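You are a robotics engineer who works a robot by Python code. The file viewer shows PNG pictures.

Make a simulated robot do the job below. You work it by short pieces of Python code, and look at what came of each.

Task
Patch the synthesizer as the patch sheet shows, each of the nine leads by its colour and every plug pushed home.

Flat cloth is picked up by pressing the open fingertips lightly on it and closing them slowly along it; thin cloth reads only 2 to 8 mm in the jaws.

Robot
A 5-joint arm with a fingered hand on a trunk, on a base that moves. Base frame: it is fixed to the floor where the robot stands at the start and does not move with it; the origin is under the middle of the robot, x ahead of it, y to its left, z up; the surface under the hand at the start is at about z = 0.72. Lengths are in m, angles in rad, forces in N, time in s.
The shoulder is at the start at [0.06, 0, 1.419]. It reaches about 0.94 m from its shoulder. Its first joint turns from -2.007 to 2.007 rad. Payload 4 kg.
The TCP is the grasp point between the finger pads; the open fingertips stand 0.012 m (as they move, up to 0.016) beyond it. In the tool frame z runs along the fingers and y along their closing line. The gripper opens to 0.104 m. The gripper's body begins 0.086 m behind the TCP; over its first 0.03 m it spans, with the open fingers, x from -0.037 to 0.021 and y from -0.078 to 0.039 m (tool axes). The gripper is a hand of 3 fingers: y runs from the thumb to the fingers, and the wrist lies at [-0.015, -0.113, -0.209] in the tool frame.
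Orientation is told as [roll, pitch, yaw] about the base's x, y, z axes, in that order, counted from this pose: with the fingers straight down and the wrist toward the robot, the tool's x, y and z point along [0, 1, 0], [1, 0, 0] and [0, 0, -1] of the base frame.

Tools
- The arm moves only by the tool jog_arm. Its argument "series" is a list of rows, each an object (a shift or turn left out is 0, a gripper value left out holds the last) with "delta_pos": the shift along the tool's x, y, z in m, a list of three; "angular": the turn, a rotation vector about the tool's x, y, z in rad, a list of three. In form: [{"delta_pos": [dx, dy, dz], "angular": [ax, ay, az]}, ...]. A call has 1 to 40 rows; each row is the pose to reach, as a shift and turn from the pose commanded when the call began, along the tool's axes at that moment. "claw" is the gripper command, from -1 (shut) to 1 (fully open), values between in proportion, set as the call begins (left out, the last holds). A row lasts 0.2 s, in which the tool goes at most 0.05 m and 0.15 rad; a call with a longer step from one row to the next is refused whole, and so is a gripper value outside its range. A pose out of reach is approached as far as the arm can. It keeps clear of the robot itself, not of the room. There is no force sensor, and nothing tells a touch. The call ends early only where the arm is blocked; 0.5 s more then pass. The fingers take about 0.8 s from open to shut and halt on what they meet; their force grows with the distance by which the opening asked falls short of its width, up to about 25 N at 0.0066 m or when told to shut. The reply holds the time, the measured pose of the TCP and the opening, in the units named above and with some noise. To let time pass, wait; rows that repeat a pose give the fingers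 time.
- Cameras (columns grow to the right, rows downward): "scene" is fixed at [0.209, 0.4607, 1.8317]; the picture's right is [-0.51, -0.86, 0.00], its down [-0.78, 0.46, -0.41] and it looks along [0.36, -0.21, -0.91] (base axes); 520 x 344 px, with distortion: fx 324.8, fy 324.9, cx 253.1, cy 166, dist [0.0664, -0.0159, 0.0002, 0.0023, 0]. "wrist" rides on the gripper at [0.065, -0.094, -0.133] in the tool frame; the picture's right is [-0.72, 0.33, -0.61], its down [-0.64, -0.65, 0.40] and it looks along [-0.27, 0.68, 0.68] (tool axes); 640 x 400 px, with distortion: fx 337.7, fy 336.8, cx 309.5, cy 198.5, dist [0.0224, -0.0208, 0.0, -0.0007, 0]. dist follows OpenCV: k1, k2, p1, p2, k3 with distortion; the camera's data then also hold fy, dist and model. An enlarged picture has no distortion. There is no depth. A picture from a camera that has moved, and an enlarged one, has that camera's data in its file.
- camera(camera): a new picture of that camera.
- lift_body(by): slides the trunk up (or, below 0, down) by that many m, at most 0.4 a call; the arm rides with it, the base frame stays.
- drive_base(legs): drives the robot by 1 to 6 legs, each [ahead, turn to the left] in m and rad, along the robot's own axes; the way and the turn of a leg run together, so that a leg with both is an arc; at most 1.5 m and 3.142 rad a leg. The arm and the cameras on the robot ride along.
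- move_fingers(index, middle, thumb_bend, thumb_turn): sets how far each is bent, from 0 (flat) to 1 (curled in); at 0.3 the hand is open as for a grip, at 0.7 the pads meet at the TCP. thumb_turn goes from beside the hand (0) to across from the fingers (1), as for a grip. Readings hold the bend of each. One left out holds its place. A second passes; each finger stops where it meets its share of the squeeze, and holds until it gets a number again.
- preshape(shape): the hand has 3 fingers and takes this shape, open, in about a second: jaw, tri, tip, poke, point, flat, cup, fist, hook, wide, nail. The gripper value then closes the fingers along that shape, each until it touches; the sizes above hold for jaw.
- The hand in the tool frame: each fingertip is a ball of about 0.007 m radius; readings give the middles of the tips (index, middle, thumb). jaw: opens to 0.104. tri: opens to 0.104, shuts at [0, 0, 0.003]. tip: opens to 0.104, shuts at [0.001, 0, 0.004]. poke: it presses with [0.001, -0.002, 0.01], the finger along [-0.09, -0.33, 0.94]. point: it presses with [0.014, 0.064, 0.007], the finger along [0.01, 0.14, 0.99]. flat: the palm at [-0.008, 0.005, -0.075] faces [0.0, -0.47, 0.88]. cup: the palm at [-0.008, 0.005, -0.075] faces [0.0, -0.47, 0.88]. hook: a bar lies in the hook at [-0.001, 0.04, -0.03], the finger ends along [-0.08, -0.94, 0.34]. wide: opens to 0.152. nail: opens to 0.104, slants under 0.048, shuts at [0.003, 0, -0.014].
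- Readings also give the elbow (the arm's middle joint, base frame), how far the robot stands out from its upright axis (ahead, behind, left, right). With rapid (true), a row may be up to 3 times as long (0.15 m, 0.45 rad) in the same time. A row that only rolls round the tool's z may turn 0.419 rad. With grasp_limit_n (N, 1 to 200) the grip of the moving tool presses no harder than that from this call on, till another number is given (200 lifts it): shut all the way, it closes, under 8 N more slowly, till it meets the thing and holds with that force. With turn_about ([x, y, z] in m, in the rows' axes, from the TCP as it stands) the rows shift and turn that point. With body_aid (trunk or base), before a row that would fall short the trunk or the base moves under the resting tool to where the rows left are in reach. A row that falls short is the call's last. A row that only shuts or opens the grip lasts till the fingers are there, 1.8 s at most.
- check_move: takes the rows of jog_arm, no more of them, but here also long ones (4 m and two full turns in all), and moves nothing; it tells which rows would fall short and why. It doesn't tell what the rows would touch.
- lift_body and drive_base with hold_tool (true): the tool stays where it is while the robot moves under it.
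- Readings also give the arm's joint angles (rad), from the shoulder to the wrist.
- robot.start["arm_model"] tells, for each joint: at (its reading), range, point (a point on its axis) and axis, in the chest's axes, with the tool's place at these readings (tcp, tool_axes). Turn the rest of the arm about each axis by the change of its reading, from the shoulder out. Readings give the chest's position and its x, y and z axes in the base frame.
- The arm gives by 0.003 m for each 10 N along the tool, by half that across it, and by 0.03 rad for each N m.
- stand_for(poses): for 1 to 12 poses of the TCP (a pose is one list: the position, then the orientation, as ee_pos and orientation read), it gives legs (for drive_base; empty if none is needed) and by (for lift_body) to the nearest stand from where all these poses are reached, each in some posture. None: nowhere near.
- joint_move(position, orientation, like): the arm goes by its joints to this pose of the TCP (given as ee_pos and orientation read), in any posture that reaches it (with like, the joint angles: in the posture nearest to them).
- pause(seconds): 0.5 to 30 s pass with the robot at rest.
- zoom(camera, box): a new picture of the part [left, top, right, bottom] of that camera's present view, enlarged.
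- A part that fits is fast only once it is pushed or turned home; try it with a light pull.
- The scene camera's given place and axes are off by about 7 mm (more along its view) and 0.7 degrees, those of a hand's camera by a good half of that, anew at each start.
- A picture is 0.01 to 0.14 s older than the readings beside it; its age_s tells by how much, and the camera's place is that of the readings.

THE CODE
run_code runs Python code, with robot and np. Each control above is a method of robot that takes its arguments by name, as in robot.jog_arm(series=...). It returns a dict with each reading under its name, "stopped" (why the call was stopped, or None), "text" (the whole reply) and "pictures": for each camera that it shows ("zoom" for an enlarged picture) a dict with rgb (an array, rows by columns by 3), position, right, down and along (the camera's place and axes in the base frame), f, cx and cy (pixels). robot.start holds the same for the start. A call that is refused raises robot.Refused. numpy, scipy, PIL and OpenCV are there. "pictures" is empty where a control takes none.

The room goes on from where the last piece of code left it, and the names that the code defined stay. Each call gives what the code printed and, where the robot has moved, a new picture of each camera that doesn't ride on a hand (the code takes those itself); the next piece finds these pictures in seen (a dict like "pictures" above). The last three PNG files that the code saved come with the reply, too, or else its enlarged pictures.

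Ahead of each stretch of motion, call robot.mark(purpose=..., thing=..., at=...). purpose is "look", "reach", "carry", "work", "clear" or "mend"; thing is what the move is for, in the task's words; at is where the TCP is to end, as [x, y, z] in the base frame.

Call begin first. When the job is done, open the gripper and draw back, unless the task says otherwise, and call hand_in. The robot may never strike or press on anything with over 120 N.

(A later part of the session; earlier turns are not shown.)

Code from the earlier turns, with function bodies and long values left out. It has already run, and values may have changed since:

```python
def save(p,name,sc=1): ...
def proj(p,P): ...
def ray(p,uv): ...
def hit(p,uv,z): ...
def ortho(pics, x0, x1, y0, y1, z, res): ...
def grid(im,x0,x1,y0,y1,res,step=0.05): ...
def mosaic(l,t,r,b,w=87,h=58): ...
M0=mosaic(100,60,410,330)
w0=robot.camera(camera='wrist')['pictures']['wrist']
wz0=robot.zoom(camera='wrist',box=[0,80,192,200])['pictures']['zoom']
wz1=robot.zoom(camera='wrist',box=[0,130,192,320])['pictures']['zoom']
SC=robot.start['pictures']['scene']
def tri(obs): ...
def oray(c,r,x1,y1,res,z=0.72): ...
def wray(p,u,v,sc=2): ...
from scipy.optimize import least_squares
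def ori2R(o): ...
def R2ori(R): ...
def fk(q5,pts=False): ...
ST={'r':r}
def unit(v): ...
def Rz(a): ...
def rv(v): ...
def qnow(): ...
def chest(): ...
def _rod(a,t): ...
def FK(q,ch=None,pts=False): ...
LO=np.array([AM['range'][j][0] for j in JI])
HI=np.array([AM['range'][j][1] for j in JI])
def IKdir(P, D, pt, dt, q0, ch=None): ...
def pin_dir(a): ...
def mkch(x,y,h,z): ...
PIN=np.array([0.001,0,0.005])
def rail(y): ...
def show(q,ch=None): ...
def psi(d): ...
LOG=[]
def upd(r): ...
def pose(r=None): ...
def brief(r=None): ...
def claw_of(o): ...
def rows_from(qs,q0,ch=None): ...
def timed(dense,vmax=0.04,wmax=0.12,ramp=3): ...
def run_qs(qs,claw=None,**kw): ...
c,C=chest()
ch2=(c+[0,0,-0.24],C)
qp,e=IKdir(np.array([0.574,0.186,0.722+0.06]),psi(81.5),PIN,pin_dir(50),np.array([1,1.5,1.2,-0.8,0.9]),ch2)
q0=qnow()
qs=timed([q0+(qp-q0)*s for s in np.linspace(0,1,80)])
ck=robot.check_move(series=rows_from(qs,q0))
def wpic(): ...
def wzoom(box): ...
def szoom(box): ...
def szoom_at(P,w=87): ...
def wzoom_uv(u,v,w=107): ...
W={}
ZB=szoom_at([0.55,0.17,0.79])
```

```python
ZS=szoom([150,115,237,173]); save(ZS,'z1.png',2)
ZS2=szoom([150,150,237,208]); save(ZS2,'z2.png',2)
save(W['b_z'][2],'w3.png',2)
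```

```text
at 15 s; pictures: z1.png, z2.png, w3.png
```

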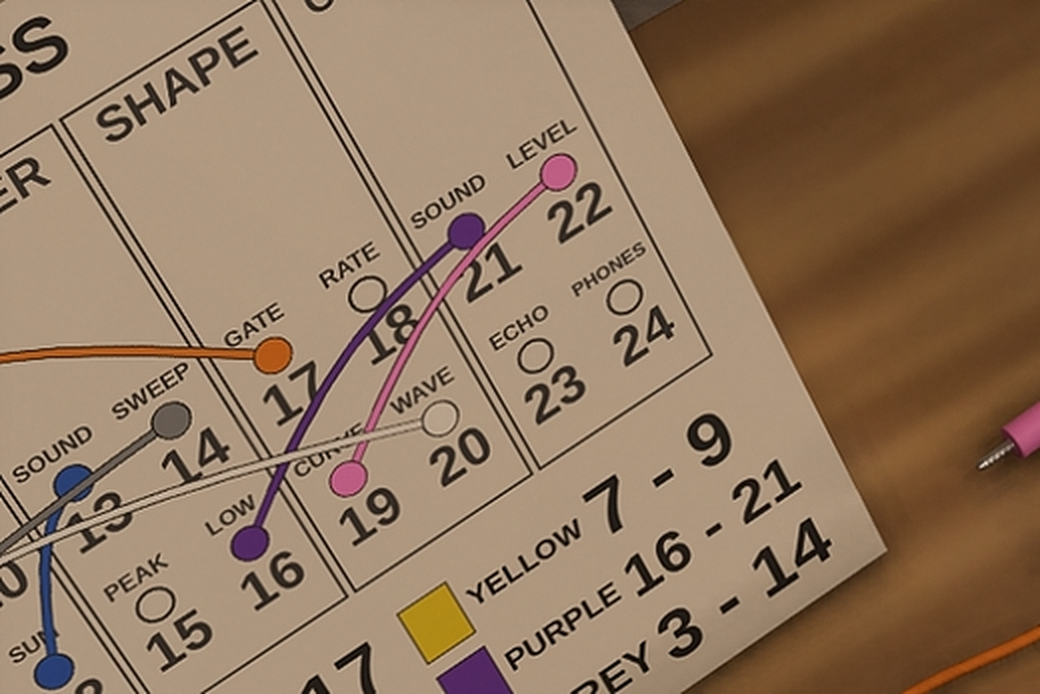

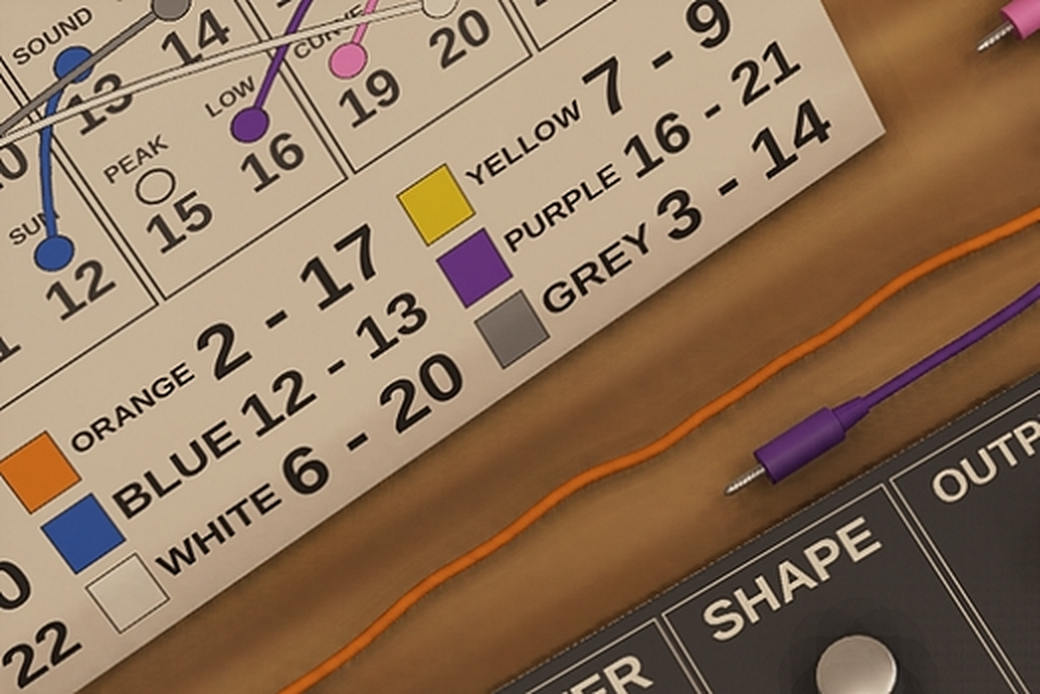

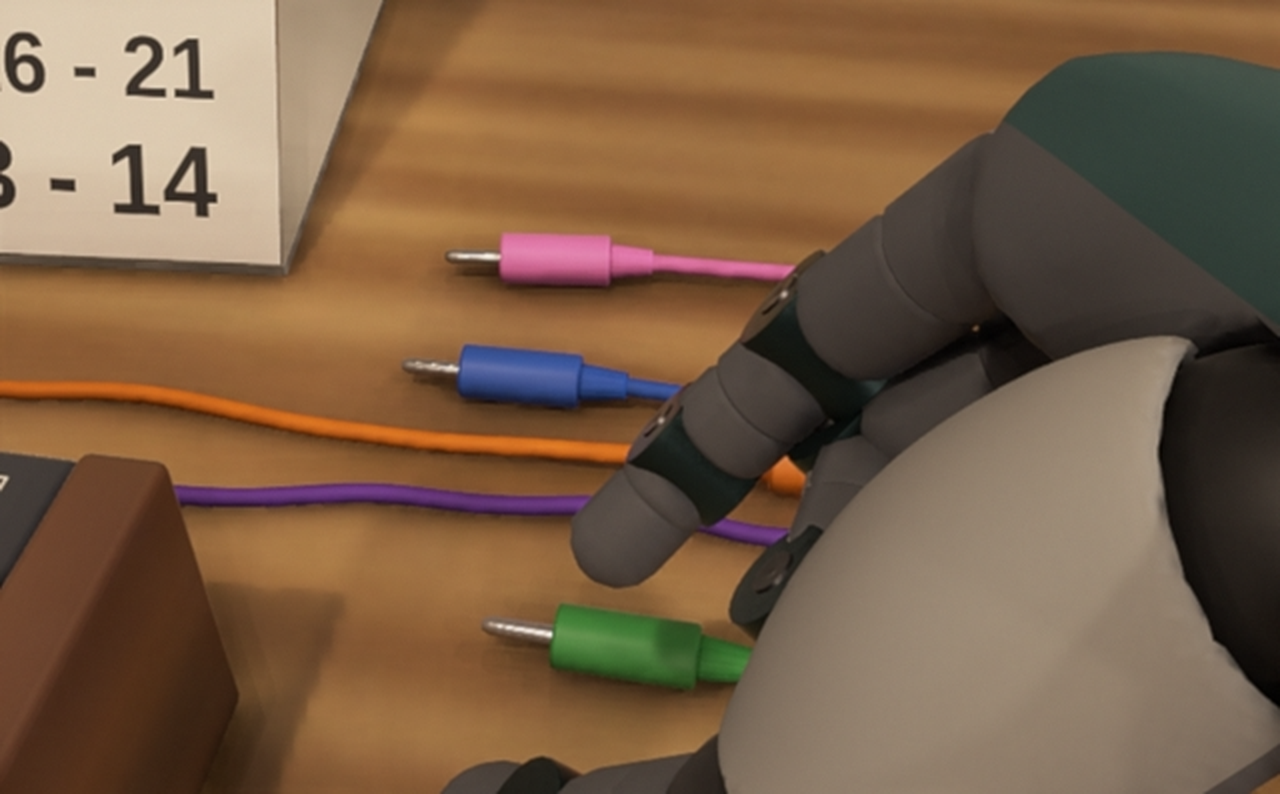

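```python
def camR(p):
    M=np.stack([p['right'],p['down'],p['along']],1); U,_,Vt=np.linalg.svd(M); return U@Vt
def nxy(p,u,v,sc=2):
    d=ray(p,[(u+.5)/sc-.5,(v+.5)/sc-.5])[0]; M=np.stack([p['right'],p['down'],p['along']],1); c=np.linalg.solve(M,d); return c[:2]/c[2]
VIEWS={'S':(SC['position'],camR(SC)),'0':(w0['position'],camR(w0)),'a':(W['a']['position'],camR(W['a'])),'b':(W['b']['position'],camR(W['b']))}
OBS=[]
def add(view,p,d,sig=2.0,sc=2):
    for n,(u,v) in d.items(): OBS.append((view,n,nxy(p,u,v,sc),sig/sc/p['f']))
def addo(d,x1,y1,res,sig=1.2):
    for n,(c,r) in d.items():
        P=np.array([x1-r*res,y1-c*res,0.72]); k=camR(SC).T@(P-SC['position']); OBS.append(('S',n,k[:2]/k[2],sig*res/1.15))
add('b',W['b_z'][0],dict(s15=(43,55),s16=(177,59),s19=(320,63),s20=(456,67),s23=(601,70),s24=(740,73),sbox=(813,235),sY=(350,333),sP=(364,450),sG=(376,561),scor=(915,662),pinkL=(1079,654),blueL=(1035,763)))
add('b',W['b_z'][1],dict(pOR=(641,80),pOL=(200,25),pSR=(186,22),greenL=(1116,229),whiteL=(1011,441),redL=(880,779),cheekB=(873,297)))
add('a',W['a_z'][1],dict(s15=(465,24),s16=(552,28),s19=(644,32),s20=(732,37),s23=(826,41),s24=(915,46),s12=(373,19),sbox=(960,137),sY=(655,187),sP=(660,255),sG=(665,321),sO=(288,168),sB=(298,236),sW=(307,301),scor=(1021,386),orangeL=(61,419),purpleL=(660,553),greenL=(1160,702),pOR=(908,682),pOL=(658,639),pSR=(650,638),pSL=(412,596),pFR=(404,595),pFL=(176,555)))
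add('S',ZS,dict(s15=(155,604),s16=(250,542),s19=(348,478),s20=(440,418),s23=(535,356),s24=(624,297),s12=(54,671),sbox=(712,355),sY=(437,622),scor=(887,551),pinkL=(978,468)))
add('S',ZS2,dict(sP=(475,267),sG=(512,329),sO=(38,472),sB=(83,533),sW=(127,593),purpleL=(725,493),pOL=(892,479),pSR=(886,483),pSL=(664,614),pFR=(658,618)))
add('S',ZB,dict(pinkL=(15,110),blueL=(77,206),greenL=(279,317),whiteL=(338,440),redL=(416,578),orangeR=(430,54),pOR=(141,412)))
addo(dict(orangeL=(444,104),pFL=(751,181)),0.68,0.8,0.0004)
addo(dict(purpleR=(1354,294)),0.85,0.7,0.0006)
add('0',wz0,dict(pOR=(305,268),scor=(532,333),pinkL=(708,431),blueL=(612,474),greenL=(572,667),whiteL=(390,724),cheekB=(300,587)))
add('0',wz1,dict(redL=(215,313),orangeR=(788,316),purpleR=(1277,672)))
add('0',w0,dict(s23=(184,72),s24=(223,101),s19=(100,8),s20=(141,39),sY=(45,65),sP=(20,92)),sig=1.5)
TOBS=[] # fingertip balls: (view, tool view, tool point, xy, sigma)
TOBS.append(('b','b',np.array([0.0002,0.0231,0.0041]),nxy(W['b_z'][2],618,539),4/2/675))
TOBS.append(('S','b',np.array([0.0002,0.0231,0.0041]),nxy(ZB,396,251),4/2/1950))
TOBS.append(('S','b',np.array([-0.0005,-0.0241,0.0025]),nxy(ZB,463,392),6/2/1950))
TP={'b':pose(W['b']['r'])}
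CAL={'S':np.zeros(6),'W':np.zeros(6)}
def vpose(v,cal,dv=None):
    o,R=VIEWS[v]; k=cal['S'] if v=='S' else cal['W']
    o2=o+R@k[:3]; R2=R@rv(k[3:])
    if dv is not None: o2=o2+dv[:3]; R2=rv(dv[3:])@R2
    return o2,R2
def bundle():
    names=sorted({o[1] for o in OBS}); names=[n for n in names if len({o[0] for o in OBS if o[1]==n})>1]
    vs=[v for v in VIEWS if v!='S']
    P0=[tri([(vpose(o[0],CAL)[0],vpose(o[0],CAL)[1]@np.r_[o[2],1]) for o in OBS if o[1]==n])[0] for n in names]
    ob=[o for o in OBS if o[1] in names]; ix={n:i for i,n in enumerate(names)}
    def f(x):
        cal={'S':x[:6],'W':x[6:12]}; dv=x[12:12+6*len(vs)].reshape(-1,6); P=x[12+6*len(vs):].reshape(-1,3)
        vp={v:vpose(v,cal,dv[i]) for i,v in enumerate(vs)}; vp['S']=vpose('S',cal); res=[]
        for v,n,xy,s in ob:
            k=vp[v][1].T@(P[ix[n]]-vp[v][0]); res+=list((k[:2]/k[2]-xy)/s)
        for v,tv,pt,xy,s in TOBS:
            Pw=TP[tv][0]+TP[tv][1]@pt; o,R=vpose(v,cal); k=R.T@(Pw-o); res+=list((k[:2]/k[2]-xy)/s)
        res+=list(x[:3]/0.006)+list(x[3:6]/0.01)+list(x[6:9]/0.003)+list(x[9:12]/0.006)
        res+=list((dv/np.array([.0004]*3+[.001]*3)).ravel())
        return np.array(res)
    s=least_squares(f,np.r_[CAL['S'],CAL['W'],np.zeros(6*len(vs)),np.ravel(P0)],x_scale=1e-3,loss='soft_l1',f_scale=2)
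    CAL['S']=s.x[:6];CAL['W']=s.x[6:12]; cov=np.linalg.inv(s.jac.T@s.jac); sd=np.sqrt(np.diag(cov))
    print('rms',np.sqrt(np.mean(s.fun[:2*len(ob)]**2)),'tips',np.round(s.fun[2*len(ob):2*len(ob)+2*len(TOBS)],1))
    print('S',np.round(CAL['S']*1e3,1),np.round(sd[:6]*1e3,1));print('W',np.round(CAL['W']*1e3,1),np.round(sd[6:12]*1e3,1))
    print(np.round(s.x[12:12+6*len(vs)].reshape(-1,6)*1e3,1))
    print([(o[0],o[1],round(float(np.hypot(*s.fun[2*i:2*i+2])),1)) for i,o in enumerate(ob) if np.hypot(*s.fun[2*i:2*i+2])>3])
    return dict(zip(names,s.x[12+6*len(vs):].reshape(-1,3)))
LM=bundle()
for n,P in LM.items():
    if n[0]!='s': print(n,np.round(P,4))
```

```text
rms 0.27243653744757645 tips [-1.2  0.2  0.1  0.5  0.5 -0.9]
S [2.2 2.8 8.  1.3 1.  9. ] [4.  4.  3.1 3.5 3.6 2.9]
W [-2.6  0.8  0.9  5.6  3.3  3.1] [0.8 0.7 1.5 2.  2.7 2.6]
[[-0.   0.1  0.3  0.1 -0.8  0.4]
 [-0.1 -0.3  0.  -0.5  0.  -0.1]
 [ 0.1  0.1 -0.3  0.1  0.5 -0. ]]
[]
blueL [0.6817 0.2456 0.7272]
cheekB [0.598  0.2515 0.7213]
greenL [0.6167 0.2112 0.7269]
orangeL [0.6363 0.6162 0.7275]
orangeR [0.6699 0.1233 0.7273]
pFL [0.5852 0.4935 0.7821]
pFR [0.5867 0.4215 0.7827]
pOL [0.5889 0.3453 0.7822]
pOR [0.5912 0.2736 0.7817]
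pSL [0.587  0.4195 0.7821]
pSR [0.5887 0.3474 0.7826]
pinkL [0.7208 0.2462 0.7277]
purpleL [0.631  0.3841 0.727 ]
purpleR [ 0.6645 -0.1081  0.7274]
redL [0.5229 0.2201 0.7266]
whiteL [0.5728 0.2174 0.7272]
at 15 s; pictures: none, as the robot has not moved
```

```python
def fix(p,cam=None):
    if p.get('fixed'): return p
    cam=cam or ('S' if np.allclose(p['position'],SC['position']) else 'W')
    k=CAL[cam]; R=camR(p); R2=R@rv(k[3:]); o=dict(p)
    o.update(position=p['position']+R@k[:3],right=R2[:,0],down=R2[:,1],along=R2[:,2],fixed=True,raw=p); return o
def H(p,pts,z,sc=2): return hit(fix(p),(np.array(pts,float)+.5)/sc-.5,z)
ZD=0.7207; ZPL=0.7272; ZP=0.7822
P=H(W['b_z'][2],[(445,257),(500,259),(611,261),(654,263),(555,234),(555,284)],ZPL); print(np.round(P,4), np.linalg.norm(np.diff(P,axis=0),axis=1))
P=H(W['b_z'][2],[(403,366),(460,371),(581,382),(628,386),(522,349),(519,404)],ZPL); print(np.linalg.norm(np.diff(P,axis=0),axis=1))
M0f=[fix(p) for p in M0]
save(grid(ortho(M0f,0.38,0.52,0.26,0.74,ZP,0.0003),0.38,0.52,0.26,0.74,0.0003),'o0.png')
save(grid(ortho(M0f,0.50,0.60,0.13,0.25,ZPL,0.00015),0.50,0.60,0.13,0.25,0.00015,0.01),'o1.png')
```

```text
[[0.722  0.2465 0.7272]
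 [0.7238 0.2332 0.7272]
 [0.7281 0.2066 0.7272]
 [0.7293 0.1963 0.7272]
 [0.7362 0.2222 0.7272]
 [0.7169 0.2182 0.7272]] [0.01340446 0.02692143 0.0104227  0.02677349 0.01966655]
[0.01283202 0.02695314 0.01034629 0.02649502 0.01777231]
at 15 s; pictures: o0.png, o1.png
```

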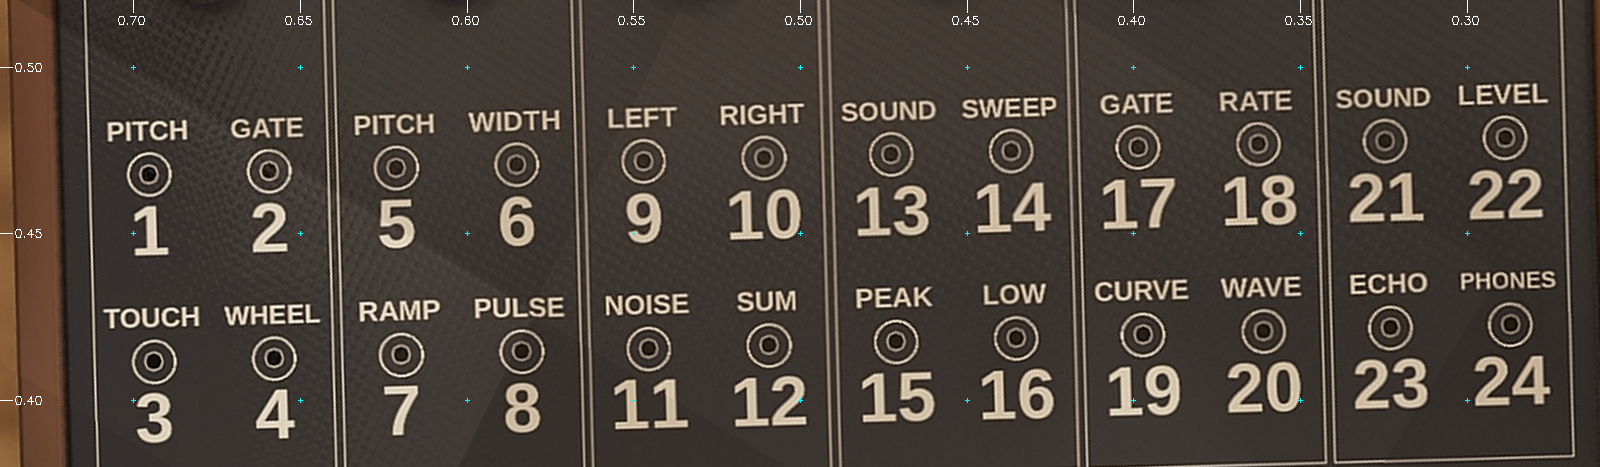

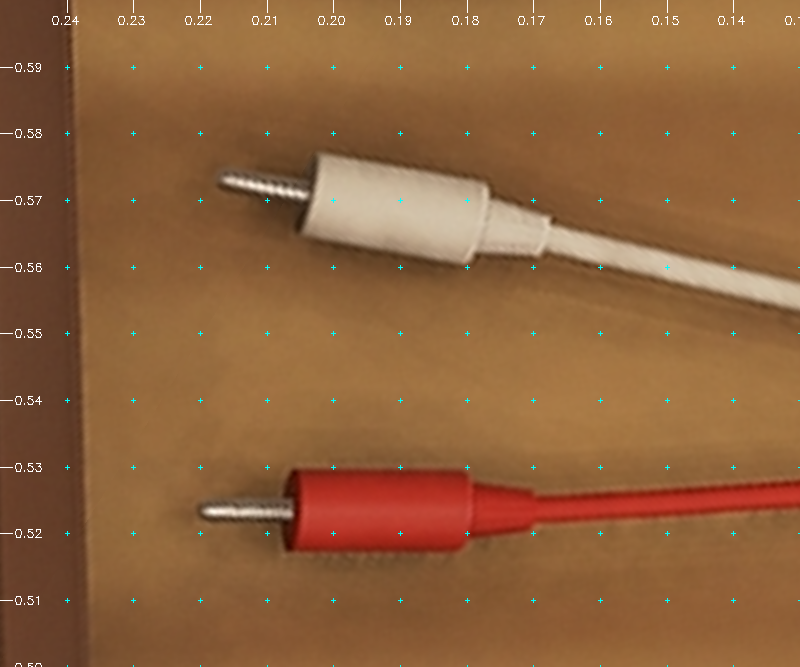

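```python
from scipy import ndimage as ndi
BACK=[1,2,5,6,9,10,13,14,17,18,21,22]; FRONT=[3,4,7,8,11,12,15,16,19,20,23,24]
res=0.0001
JK={}
for row,lst,(c0,r0,c1,r1) in [(0,BACK,(149,174,1505,137)),(1,FRONT,(154,361,1510,324))]:
    for i,n in enumerate(lst):
        x=0.52-(r0+(r1-r0)*i/11)*0.0003; y=0.74-(c0+(c1-c0)*i/11)*0.0003
        g=ortho(M0f,x-0.01,x+0.01,y-0.01,y+0.01,ZP,res).astype(float).mean(2)
        th=np.linspace(0,2*np.pi,72,endpoint=False)
        from scipy.optimize import minimize
        gs=ndi.gaussian_filter(g,3)
        f=lambda p:-ndi.map_coordinates(gs,[p[0]+p[2]*np.sin(th),p[1]+p[2]*np.cos(th)],order=1).mean()
        p=minimize(f,[100,100,65],method='Nelder-Mead').x
        JK[n]=np.array([x+0.01-p[0]*res,y+0.01-p[1]*res,ZP])
A=[];b=[]
for row,lst in enumerate((BACK,FRONT)):
    for i,n in enumerate(lst): A.append([1,i//2,i%2,row]); b.append(JK[n][:2])
A=np.array(A,float);b=np.array(b);G=np.linalg.lstsq(A,b,rcond=None)[0]
print(G,np.abs(A@G-b).max(),p[2])
for k,n in enumerate(BACK+FRONT): JK[n]=np.r_[(A@G)[k],ZP]
print({n:np.round(JK[n][:2],4).tolist() for n in sorted(JK)})
def effch():
    # chest pose that makes the model agree with the measured tool pose
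    c,C=chest(); p,R=FK(qnow()); pm,Rm=pose(); dR=Rm@R.T
    return pm+dR@(c-p),dR@C
PC=np.array([0.0,-0.0005,0.0035])
def solve(P,D,pt,dt,q0=None):
    q,e=IKdir(np.array(P,float),unit(D),np.array(pt),unit(dt),qnow() if q0 is None else q0,effch())
    if e>2e-3: raise RuntimeError('IK %.4f %s'%(e,show(q)))
    return q
def qpos(P,th,roll,pt,q0,ch):
    def mk(x): return np.array([x[0],x[1],x[2],th-x[1]-x[2],roll])
    def f(x):
        p,R=FK(mk(x),ch); return p+R@pt-P
    s=least_squares(f,np.clip(q0[:3],LO[:3]+1e-3,HI[:3]-1e-3),bounds=(LO[:3],HI[:3]),xtol=1e-10,ftol=1e-12)
    return mk(s.x),np.abs(s.fun).max()
from scipy.interpolate import PchipInterpolator
def path(wps,pt=PC,n=60,q0=None):
    # wps: joint vectors, or (P, theta, roll); smooth through them in position, pitch and roll
    ch=effch(); q0=qnow() if q0 is None else q0; K=[]
    for w in [q0]+list(wps):
        if isinstance(w,tuple): K.append(np.r_[w[0],w[1],w[2]])
        else: p,R=FK(w,ch); K.append(np.r_[p+R@pt,w[1:4].sum(),w[4]])
    K=np.array(K); d=np.linalg.norm(np.diff(K*[1,1,1,.2,.2],axis=0),axis=1)+1e-6; s=np.r_[0,np.cumsum(d)]
    X=PchipInterpolator(s,K)(np.linspace(0,s[-1],n)); out=[];q=q0
    for x in X:
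        q,e=qpos(x[:3],x[3],x[4],pt,q,ch)
        if e>1e-3 or (q<LO).any() or (q>HI).any(): raise RuntimeError('path %.4f %s %s'%(e,np.round(x,3),np.round(q,3)))
        out.append(q)
    return np.array(out)
def where(pt=PC): p,R=pose(); return p+R@pt
q=solve([0.5677,0.1868,0.7305],psi(80.5),PC,pin_dir(50)); print(show(q))
run_qs(timed(path([q],n=12),vmax=0.02),claw=claw_of(0.028))
print(np.round(where(),4))
def tipsw(): p,R=pose(); return np.round([p+R@np.array(t) for t in ST['r']['fingertips']],4)
print(tipsw())
W['c']=wzoom([200,190,414,324]); save(W['c'],'w1.png',2)
ZC=szoom_at([0.55,0.17,0.74]); save(ZC,'z1.png',2)
```

```text
[[ 0.46774112  0.69536594]
 [ 0.00202588 -0.07415912]
 [ 0.00099941 -0.03606496]
 [-0.0562068  -0.00154073]] 0.0001355950440402598 62.61914997155194
{1: [0.4677, 0.6954], 2: [0.4687, 0.6593], 3: [0.4115, 0.6938], 4: [0.4125, 0.6578], 5: [0.4698, 0.6212], 6: [0.4708, 0.5851], 7: [0.4136, 0.6197], 8: [0.4146, 0.5836], 9: [0.4718, 0.547], 10: [0.4728, 0.511], 11: [0.4156, 0.5455], 12: [0.4166, 0.5094], 13: [0.4738, 0.4729], 14: [0.4748, 0.4368], 15: [0.4176, 0.4713], 16: [0.4186, 0.4353], 17: [0.4758, 0.3987], 18: [0.4768, 0.3627], 19: [0.4196, 0.3972], 20: [0.4206, 0.3611], 21: [0.4779, 0.3246], 22: [0.4789, 0.2885], 23: [0.4217, 0.323], 24: [0.4227, 0.287]}
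q [ 1.05   1.4    1.355 -0.493  0.985] tcp [0.569 0.184 0.734] x [0.152 0.752 0.642] y [ 0.986 -0.162 -0.044] z [ 0.071  0.639 -0.766] elbow [ 0.298 -0.033  1.204] wrist [0.44  0.057 0.89 ] cam [0.477 0.163 0.882]
t 16.1 stopped None pos [0.5702, 0.1841, 0.7337] ori [0.703, 0.04, -0.167] open 0.0288 q [ 1.052  1.403  1.354 -0.501  0.986] tips [0.0002, 0.0209, 0.0043] [-0.0002, -0.0221, 0.0038] base [0.011, -0.2762, 1.61] cz 1.1832
[0.57   0.1864 0.7311]
[[0.5912 0.1835 0.7297]
 [0.5616 0.1477 0.7636]
 [0.5487 0.1901 0.7316]]
at 16 s; pictures: scene, w1.png, z1.png
```

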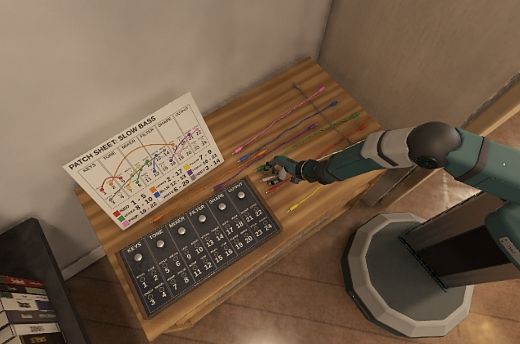

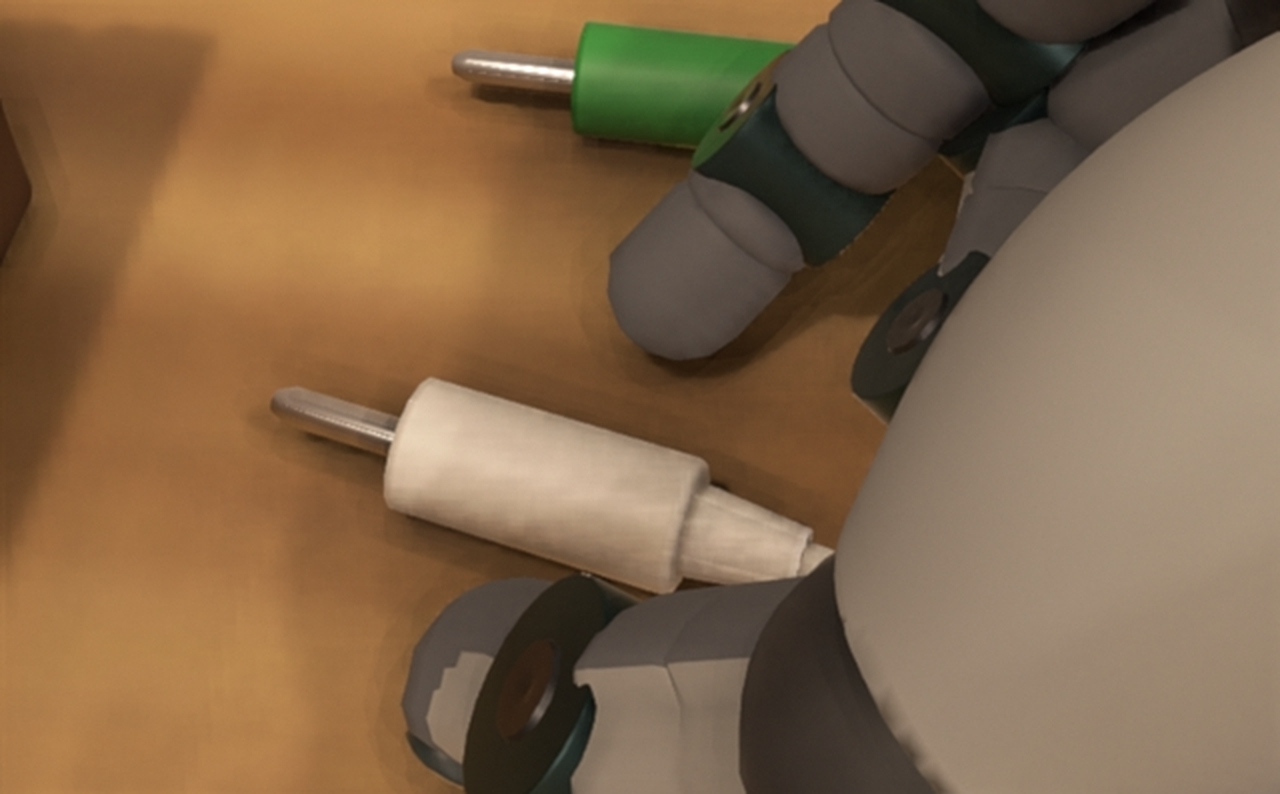

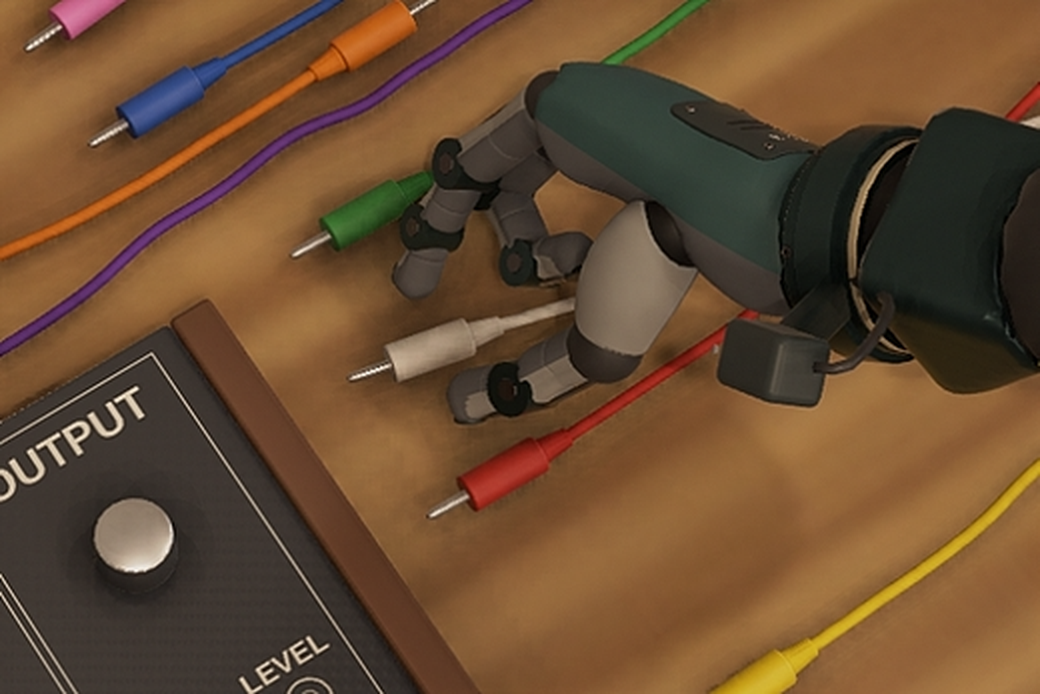

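```python
OBS_n=len(OBS)
VIEWS['c']=(W['c']['position'],camR(W['c']))
add('c',W['c'],dict(whiteL=(271,403),greenL=(452,65),cheekB=(31,193)))
print(H(W['c'],[(271,403),(452,65)],ZPL))
def shift(d,claw=None,n=1,hold=0,**kw):
    # small world-frame shift that keeps pitch and roll
    q0=qnow(); ch=effch(); P0=where(); qs=[]
    for i in range(n):
        q,e=qpos(P0+np.array(d)*(i+1)/n,q0[1:4].sum(),q0[4],PC,q0,ch); qs.append(q)
    qs+= [qs[-1]]*hold
    return run_qs(np.array(qs),claw=claw,**kw)
shift([-0.0018,0.0,-0.002]); print(np.round(where(),4))
upd(robot.jog_arm(series=[{}],claw=-1,grasp_limit_n=7)); brief(); print(tipsw())
W['d']=wzoom([200,190,414,324]); save(W['d'],'w1.png',2)
ZC=szoom_at([0.55,0.17,0.74]); save(ZC,'z1.png',2)
```

```text
[[0.57024843 0.21665844 0.7272    ]
 [0.61410915 0.21028164 0.7272    ]]
t 16.6 stopped None pos [0.5694, 0.1841, 0.7322] ori [0.707, 0.036, -0.168] open 0.0291 q [ 1.052  1.405  1.356 -0.51   0.986] tips [0.0001, 0.0226, 0.0038] [-0.0002, -0.0221, 0.0038] base [0.011, -0.2762, 1.61] cz 1.1832
[0.5692 0.1864 0.7296]
t 18.1 stopped None pos [0.5689, 0.183, 0.7326] ori [0.707, 0.036, -0.165] open 0.0092 q [ 1.052  1.405  1.356 -0.51   0.986] tips [0.0003, 0.0108, 0.0044] [0.0, -0.0117, 0.0033] base [0.011, -0.2762, 1.61] cz 1.1831
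[[0.5799 0.1843 0.7291]
 [0.56   0.1457 0.7628]
 [0.5576 0.187  0.7305]]
at 18 s; pictures: scene, w1.png, z1.png
```

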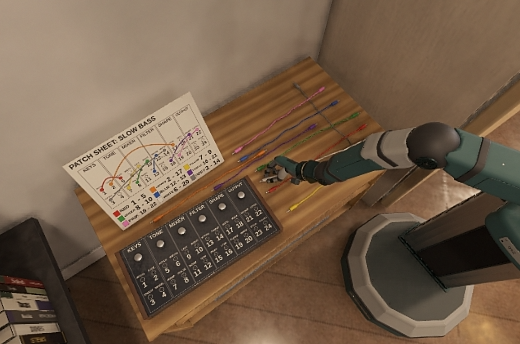

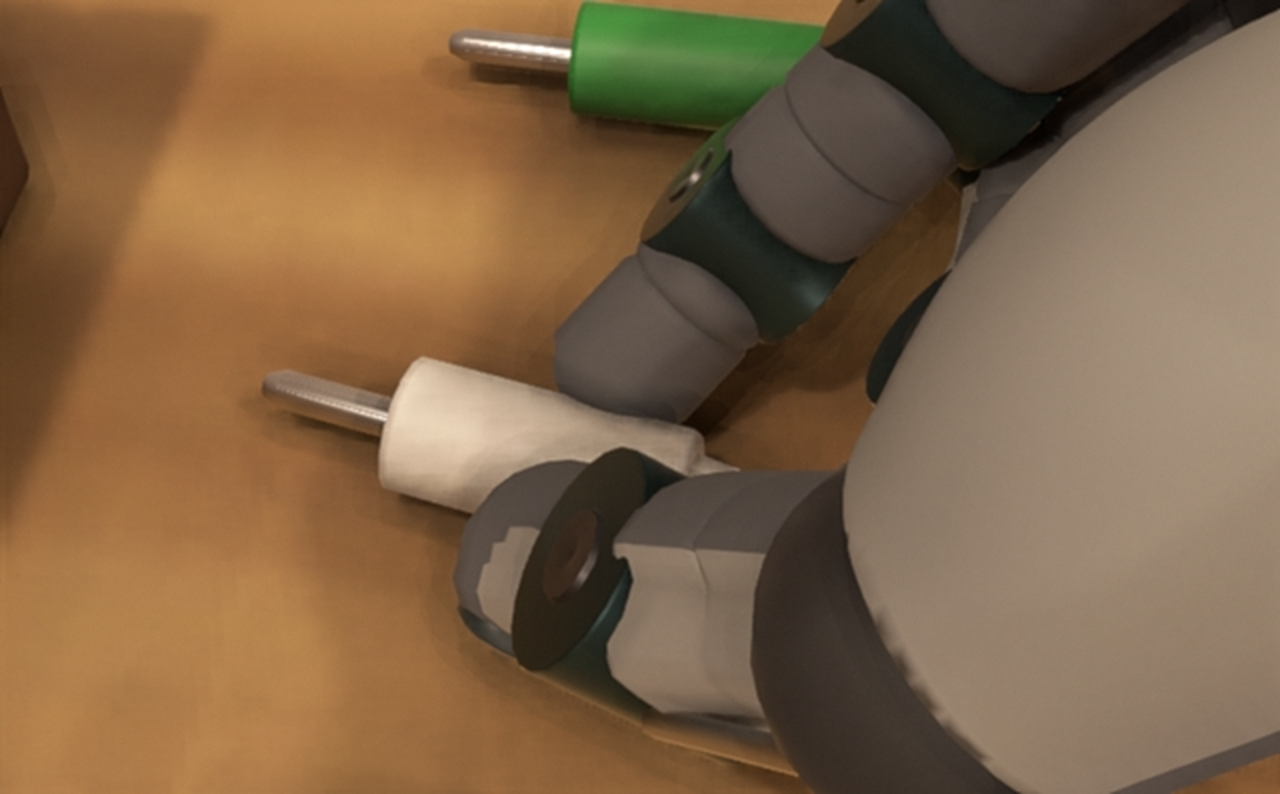

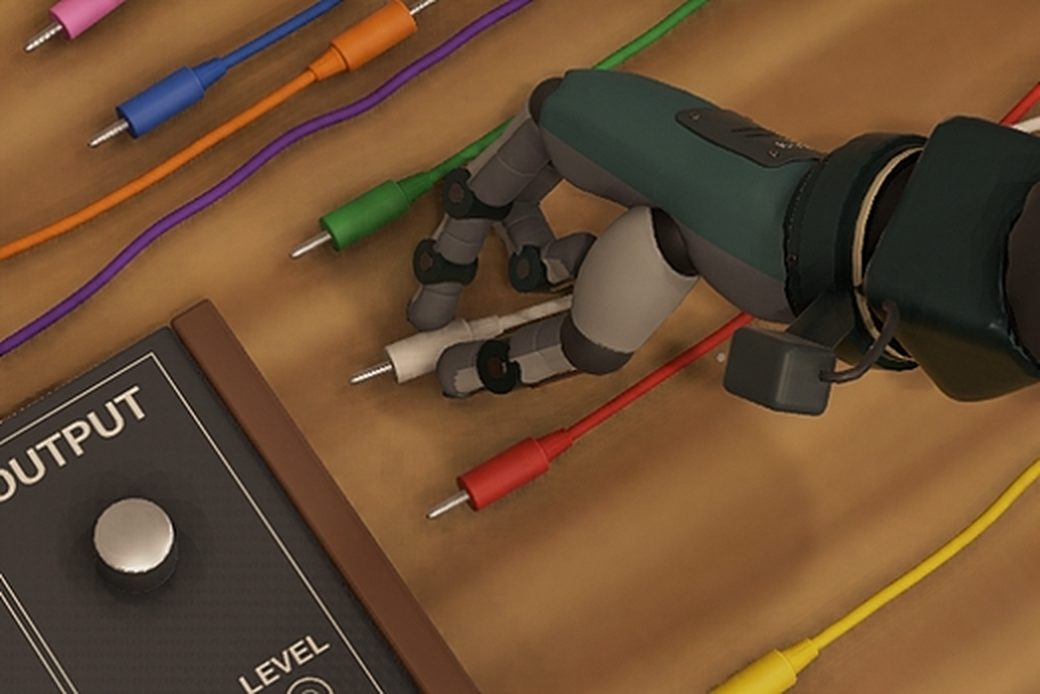

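```python
for k in ['a','b','c','d']:
    p=W[k]; pm,Rm=pose(p['r']); print(np.round(Rm.T@(p['position']-pm),4),np.round(Rm.T@p['along'],4),np.round(Rm.T@p['right'],4))
ms=[(pose(W[k]['r'])[1].T@(W[k]['position']-pose(W[k]['r'])[0]),pose(W[k]['r'])[1].T@camR(W[k])) for k in 'abcd']
MNT_o=np.mean([m[0] for m in ms],0); U,_,Vt=np.linalg.svd(np.sum([m[1] for m in ms],0)); MNT_R=U@Vt
def intool(p):
    p=p.get('raw',p); k=CAL['W']; R2=MNT_R@rv(k[3:]); o=dict(p)
    o.update(position=MNT_o+MNT_R@k[:3],right=R2[:,0],down=R2[:,1],along=R2[:,2],fixed=True,raw=p); return o
pt=intool(W['d'])
def hity(p,pts,y,sc=2):
    d=ray(p,(np.array(pts,float)+.5)/sc-.5); return p['position']+d*((y-p['position'][1])/d[:,1])[:,None]
T=hity(pt,[(262,385),(401,423)],-0.0005); print(T, unit(T[0]-T[1]), np.linalg.norm(T[0]-T[1]))
print(proj(pt,ST['r']['fingertips'])*2)
VIEWS['d']=(W['d']['position'],camR(W['d']))
add('d',W['d'],dict(greenL=(449,43),cheekB=(28,171)))
TP['c']=pose(W['c']['r'])
TOBS.append(('c','c',np.array([0.0002,0.0215,0.0040]),nxy(W['c'],682,287),5/2/1010))
LM=bundle()
for n,P in LM.items():
    if n[0]!='s': print(n,np.round(P,4))
pt=intool(W['d']);T=hity(pt,[(262,385),(401,423)],-0.0005); print(T, unit(T[0]-T[1]), np.linalg.norm(T[0]-T[1]))
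```

```text
[ 0.0643 -0.0943 -0.1334] [-0.2679  0.6829  0.6795] [-0.7178  0.3289 -0.6136]
[ 0.0644 -0.0935 -0.1334] [-0.267   0.6838  0.6791] [-0.7177  0.3291 -0.6136]
[ 0.0628 -0.0967 -0.1326] [-0.2686  0.6834  0.6788] [-0.7188  0.327  -0.6135]
[ 0.0643 -0.0953 -0.1327] [-0.2723  0.6822  0.6786] [-0.7182  0.3254 -0.6152]
[[ 0.02189683 -0.0005      0.02888165]
 [ 0.01147411 -0.0005      0.01948056]] [0.74256243 0.         0.66977686] 0.014036156796434229
[[ 632.20398252  351.52718293]
 [1120.10218961  363.70443134]
 [ 552.92244539  554.56319276]]
rms 0.3095227810616047 tips [-0.3  3.5  0.6  1.1  0.9 -0.5 -0.6 -4.7]
S [ 1.1  2.5  7.   1.7  1.5 10.1] [4.  3.8 3.  3.3 3.5 3. ]
W [-3.5 -1.4  0.5  4.1  5.6  3.1] [0.6 0.9 1.5 1.9 2.7 2.4]
[[-0.   0.   0.3 -0.2 -0.8  0.3]
 [-0.2 -0.3 -0.  -0.5  0.3 -0.1]
 [-0.3 -0.  -0.4 -0.   0.9 -0.2]
 [ 1.   0.1  0.5  0.3 -1.  -0.2]
 [-0.3  0.1 -0.3  0.   0.6  0.2]]
[]
blueL [0.6822 0.2458 0.7284]
cheekB [0.5978 0.2518 0.723 ]
greenL [0.6172 0.2114 0.7284]
orangeL [0.6374 0.6166 0.7281]
orangeR [0.6701 0.1236 0.7286]
pFL [0.586  0.4939 0.783 ]
pFR [0.5874 0.4218 0.7837]
pOL [0.5895 0.3457 0.7834]
pOR [0.5917 0.2741 0.783 ]
pSL [0.5878 0.4198 0.7832]
pSR [0.5893 0.3478 0.7838]
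pinkL [0.7213 0.2464 0.7288]
purpleL [0.6317 0.3844 0.7279]
purpleR [ 0.6645 -0.1077  0.7287]
redL [0.5234 0.2207 0.728 ]
whiteL [0.5731 0.2178 0.7284]
[[ 0.02393938 -0.0005      0.02686345]
 [ 0.01360949 -0.0005      0.01755596]] [0.74291538 0.         0.66938535] 0.013904532078242998
at 18 s; pictures: none, as the robot has not moved
```

```python
def toolpose_from_pic(p):
    p=p.get('raw',p); R=camR(p)@MNT_R.T; return p['position']-R@MNT_o,R
pm,Rm=pose(robot.start); print('start',np.round(Rm.T@(w0['position']-pm),4),np.round(Rm.T@w0['along'],4),np.round(Rm.T@w0['right'],4))
print('d',W['d']['position'],W['d']['along'],W['d']['age_s'])
for i in range(3):
    p=wpic(); print('  pic',p['position'],p['along'],p['age_s'])
    upd(robot.pause(seconds=0.5)); brief()
    p=wpic(); pm,Rm=pose(); print('  pic',p['position'],p['along'],np.round(Rm.T@(p['position']-pm),4),np.round(Rm.T@p['along'],4))
```

```text
start [ 0.0642 -0.0937 -0.1327] [-0.2697  0.6815  0.6803] [-0.7198  0.3266 -0.6125]
d [0.4739 0.161  0.8786] [ 0.6863  0.1227 -0.7169] 0.024
  pic [0.4739 0.161  0.8786] [ 0.6863  0.1227 -0.7169] 0.024
t 18.9 stopped None pos [0.5684, 0.1831, 0.7323] ori [0.7, 0.038, -0.166] open 0.0077 q [ 1.052  1.405  1.354 -0.503  0.984] tips [0.0014, 0.0103, 0.0039] [0.0013, -0.0101, 0.0033] base [0.011, -0.2762, 1.61] cz 1.1831
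  pic [0.4738 0.1613 0.8777] [ 0.6852  0.1226 -0.7179] [ 0.063  -0.0952 -0.1324] [-0.267   0.6823  0.6805]
  pic [0.4738 0.1613 0.8777] [ 0.6852  0.1226 -0.7179] 0.033
t 19.4 stopped None pos [0.5684, 0.1831, 0.7323] ori [0.7, 0.038, -0.166] open 0.0073 q [ 1.051  1.405  1.354 -0.503  0.984] tips [0.0014, 0.0103, 0.0039] [0.0013, -0.0101, 0.0033] base [0.011, -0.2762, 1.61] cz 1.1831
  pic [0.4738 0.1613 0.8776] [ 0.6852  0.1226 -0.7179] [ 0.0629 -0.0952 -0.1324] [-0.267   0.6823  0.6805]
  pic [0.4738 0.1613 0.8776] [ 0.6852  0.1226 -0.7179] 0.042
t 19.9 stopped None pos [0.5684, 0.1831, 0.7322] ori [0.7, 0.04, -0.166] open 0.0083 q [ 1.051  1.405  1.354 -0.503  0.984] tips [0.0014, 0.0103, 0.0039] [0.0013, -0.0101, 0.0033] base [0.011, -0.2762, 1.61] cz 1.1831
  pic [0.4739 0.1613 0.8776] [ 0.6849  0.1225 -0.7183] [ 0.0629 -0.0953 -0.1323] [-0.2665  0.6834  0.6796]
at 20 s; pictures: scene
```

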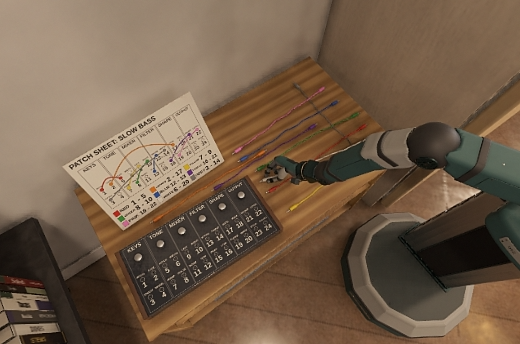

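```python
W['e']=wzoom([200,190,414,324]); save(W['e'],'w1.png',2)
ZC=szoom_at([0.55,0.17,0.74]); save(ZC,'z1.png',2)
print(ST['r']['text'])
```

```text
t: 19.9
ee_pos: [0.5684, 0.1831, 0.7322]
orientation: [0.7, 0.04, -0.166]
opening: 0.0083
shape: tip
bend: [0.68, 1.0, 0.67, 1.0]
fingertips: [[0.0014, 0.0103, 0.0039], [-0.0082, -0.0021, -0.0582], [0.0013, -0.0101, 0.0033]]
joint angles: [1.051, 1.405, 0.0, 1.354, 0.0, -0.503, 0.984]
elbow: [0.2968, -0.0313, 1.2023]
trunk travel left (down, up): [-0.692, 0.298]
robot x, y, heading: [0.011, -0.2762, 1.61]
stands out: [0.45, 0.286, 0.326, 0.612]
chest position: [0.0124, -0.2761, 1.1831]
chest axes: [[-0.0453, 0.999, 0.0003], [-0.999, -0.0453, -0.0002], [-0.0001, -0.0003, 1.0]]
at 20 s; pictures: w1.png, z1.png
```

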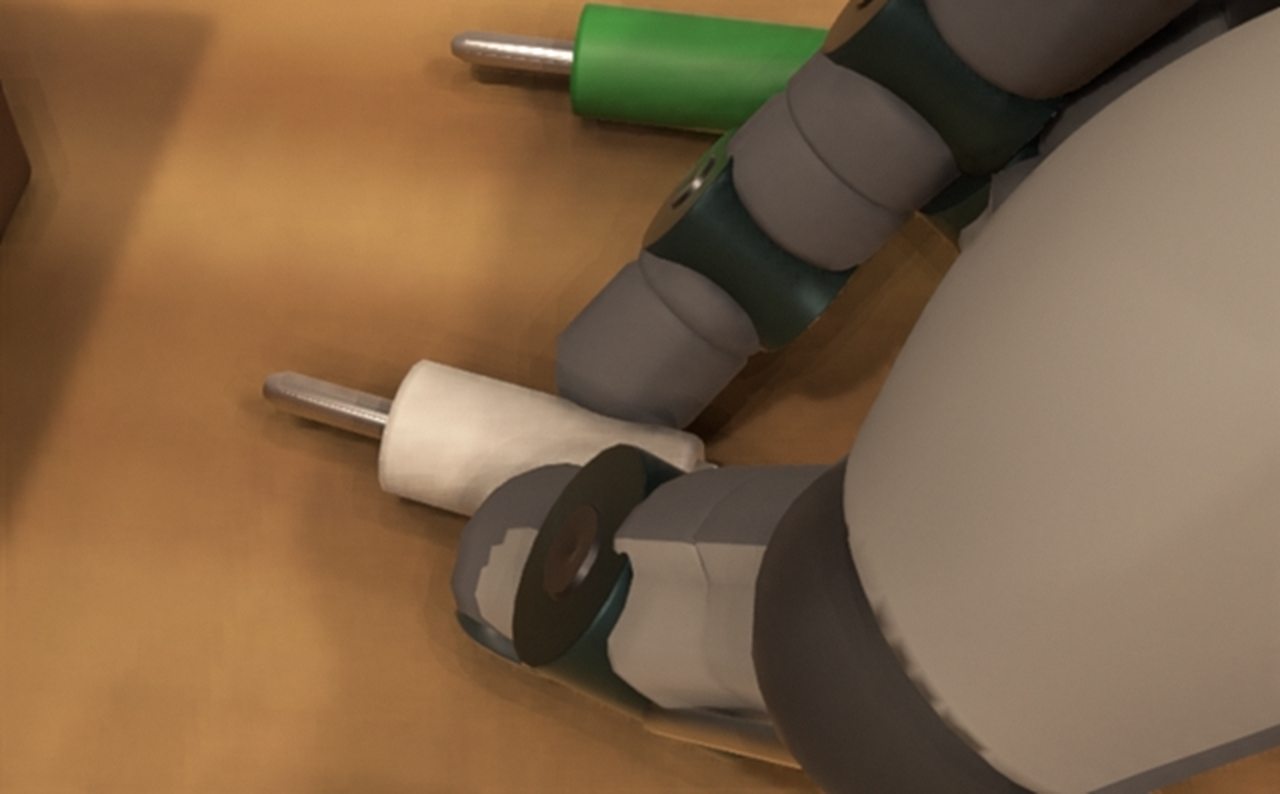

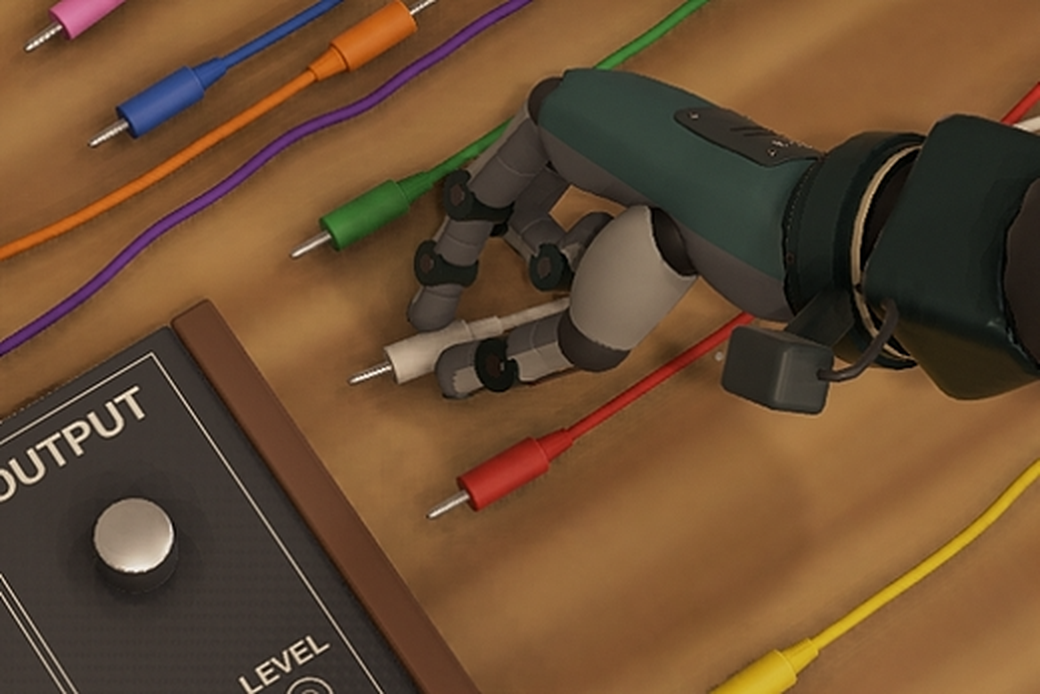

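```python
robot.mark(purpose='carry',thing='white lead, first plug',at=[0.47,0.585,0.80])
q0=qnow(); P0=where()
qs=timed(path([(P0+[0,-0.005,0.04],q0[1:4].sum(),q0[4]),(P0+[-0.02,0.0,0.13],q0[1:4].sum(),q0[4]-0.3)],n=20),vmax=0.03)
run_qs(qs,grasp_limit_n=15)
W['f']=wzoom([200,190,414,324]); save(W['f'],'w1.png',2)
ZC=szoom_at(where()); save(ZC,'z1.png',2)
save(szoom([230,100,400,212]),'z2.png',2)
```

```text
t 21.8 stopped None pos [0.5486, 0.1828, 0.8602] ori [0.508, -0.096, 0.056] open 0.0 q [ 1.03   1.025  1.662 -0.426  0.681] tips [0.0008, 0.0046, 0.0039] [-0.0011, -0.0033, 0.0032] base [0.011, -0.2762, 1.61] cz 1.1831
at 22 s; pictures: scene, w1.png, z1.png, z2.png
```

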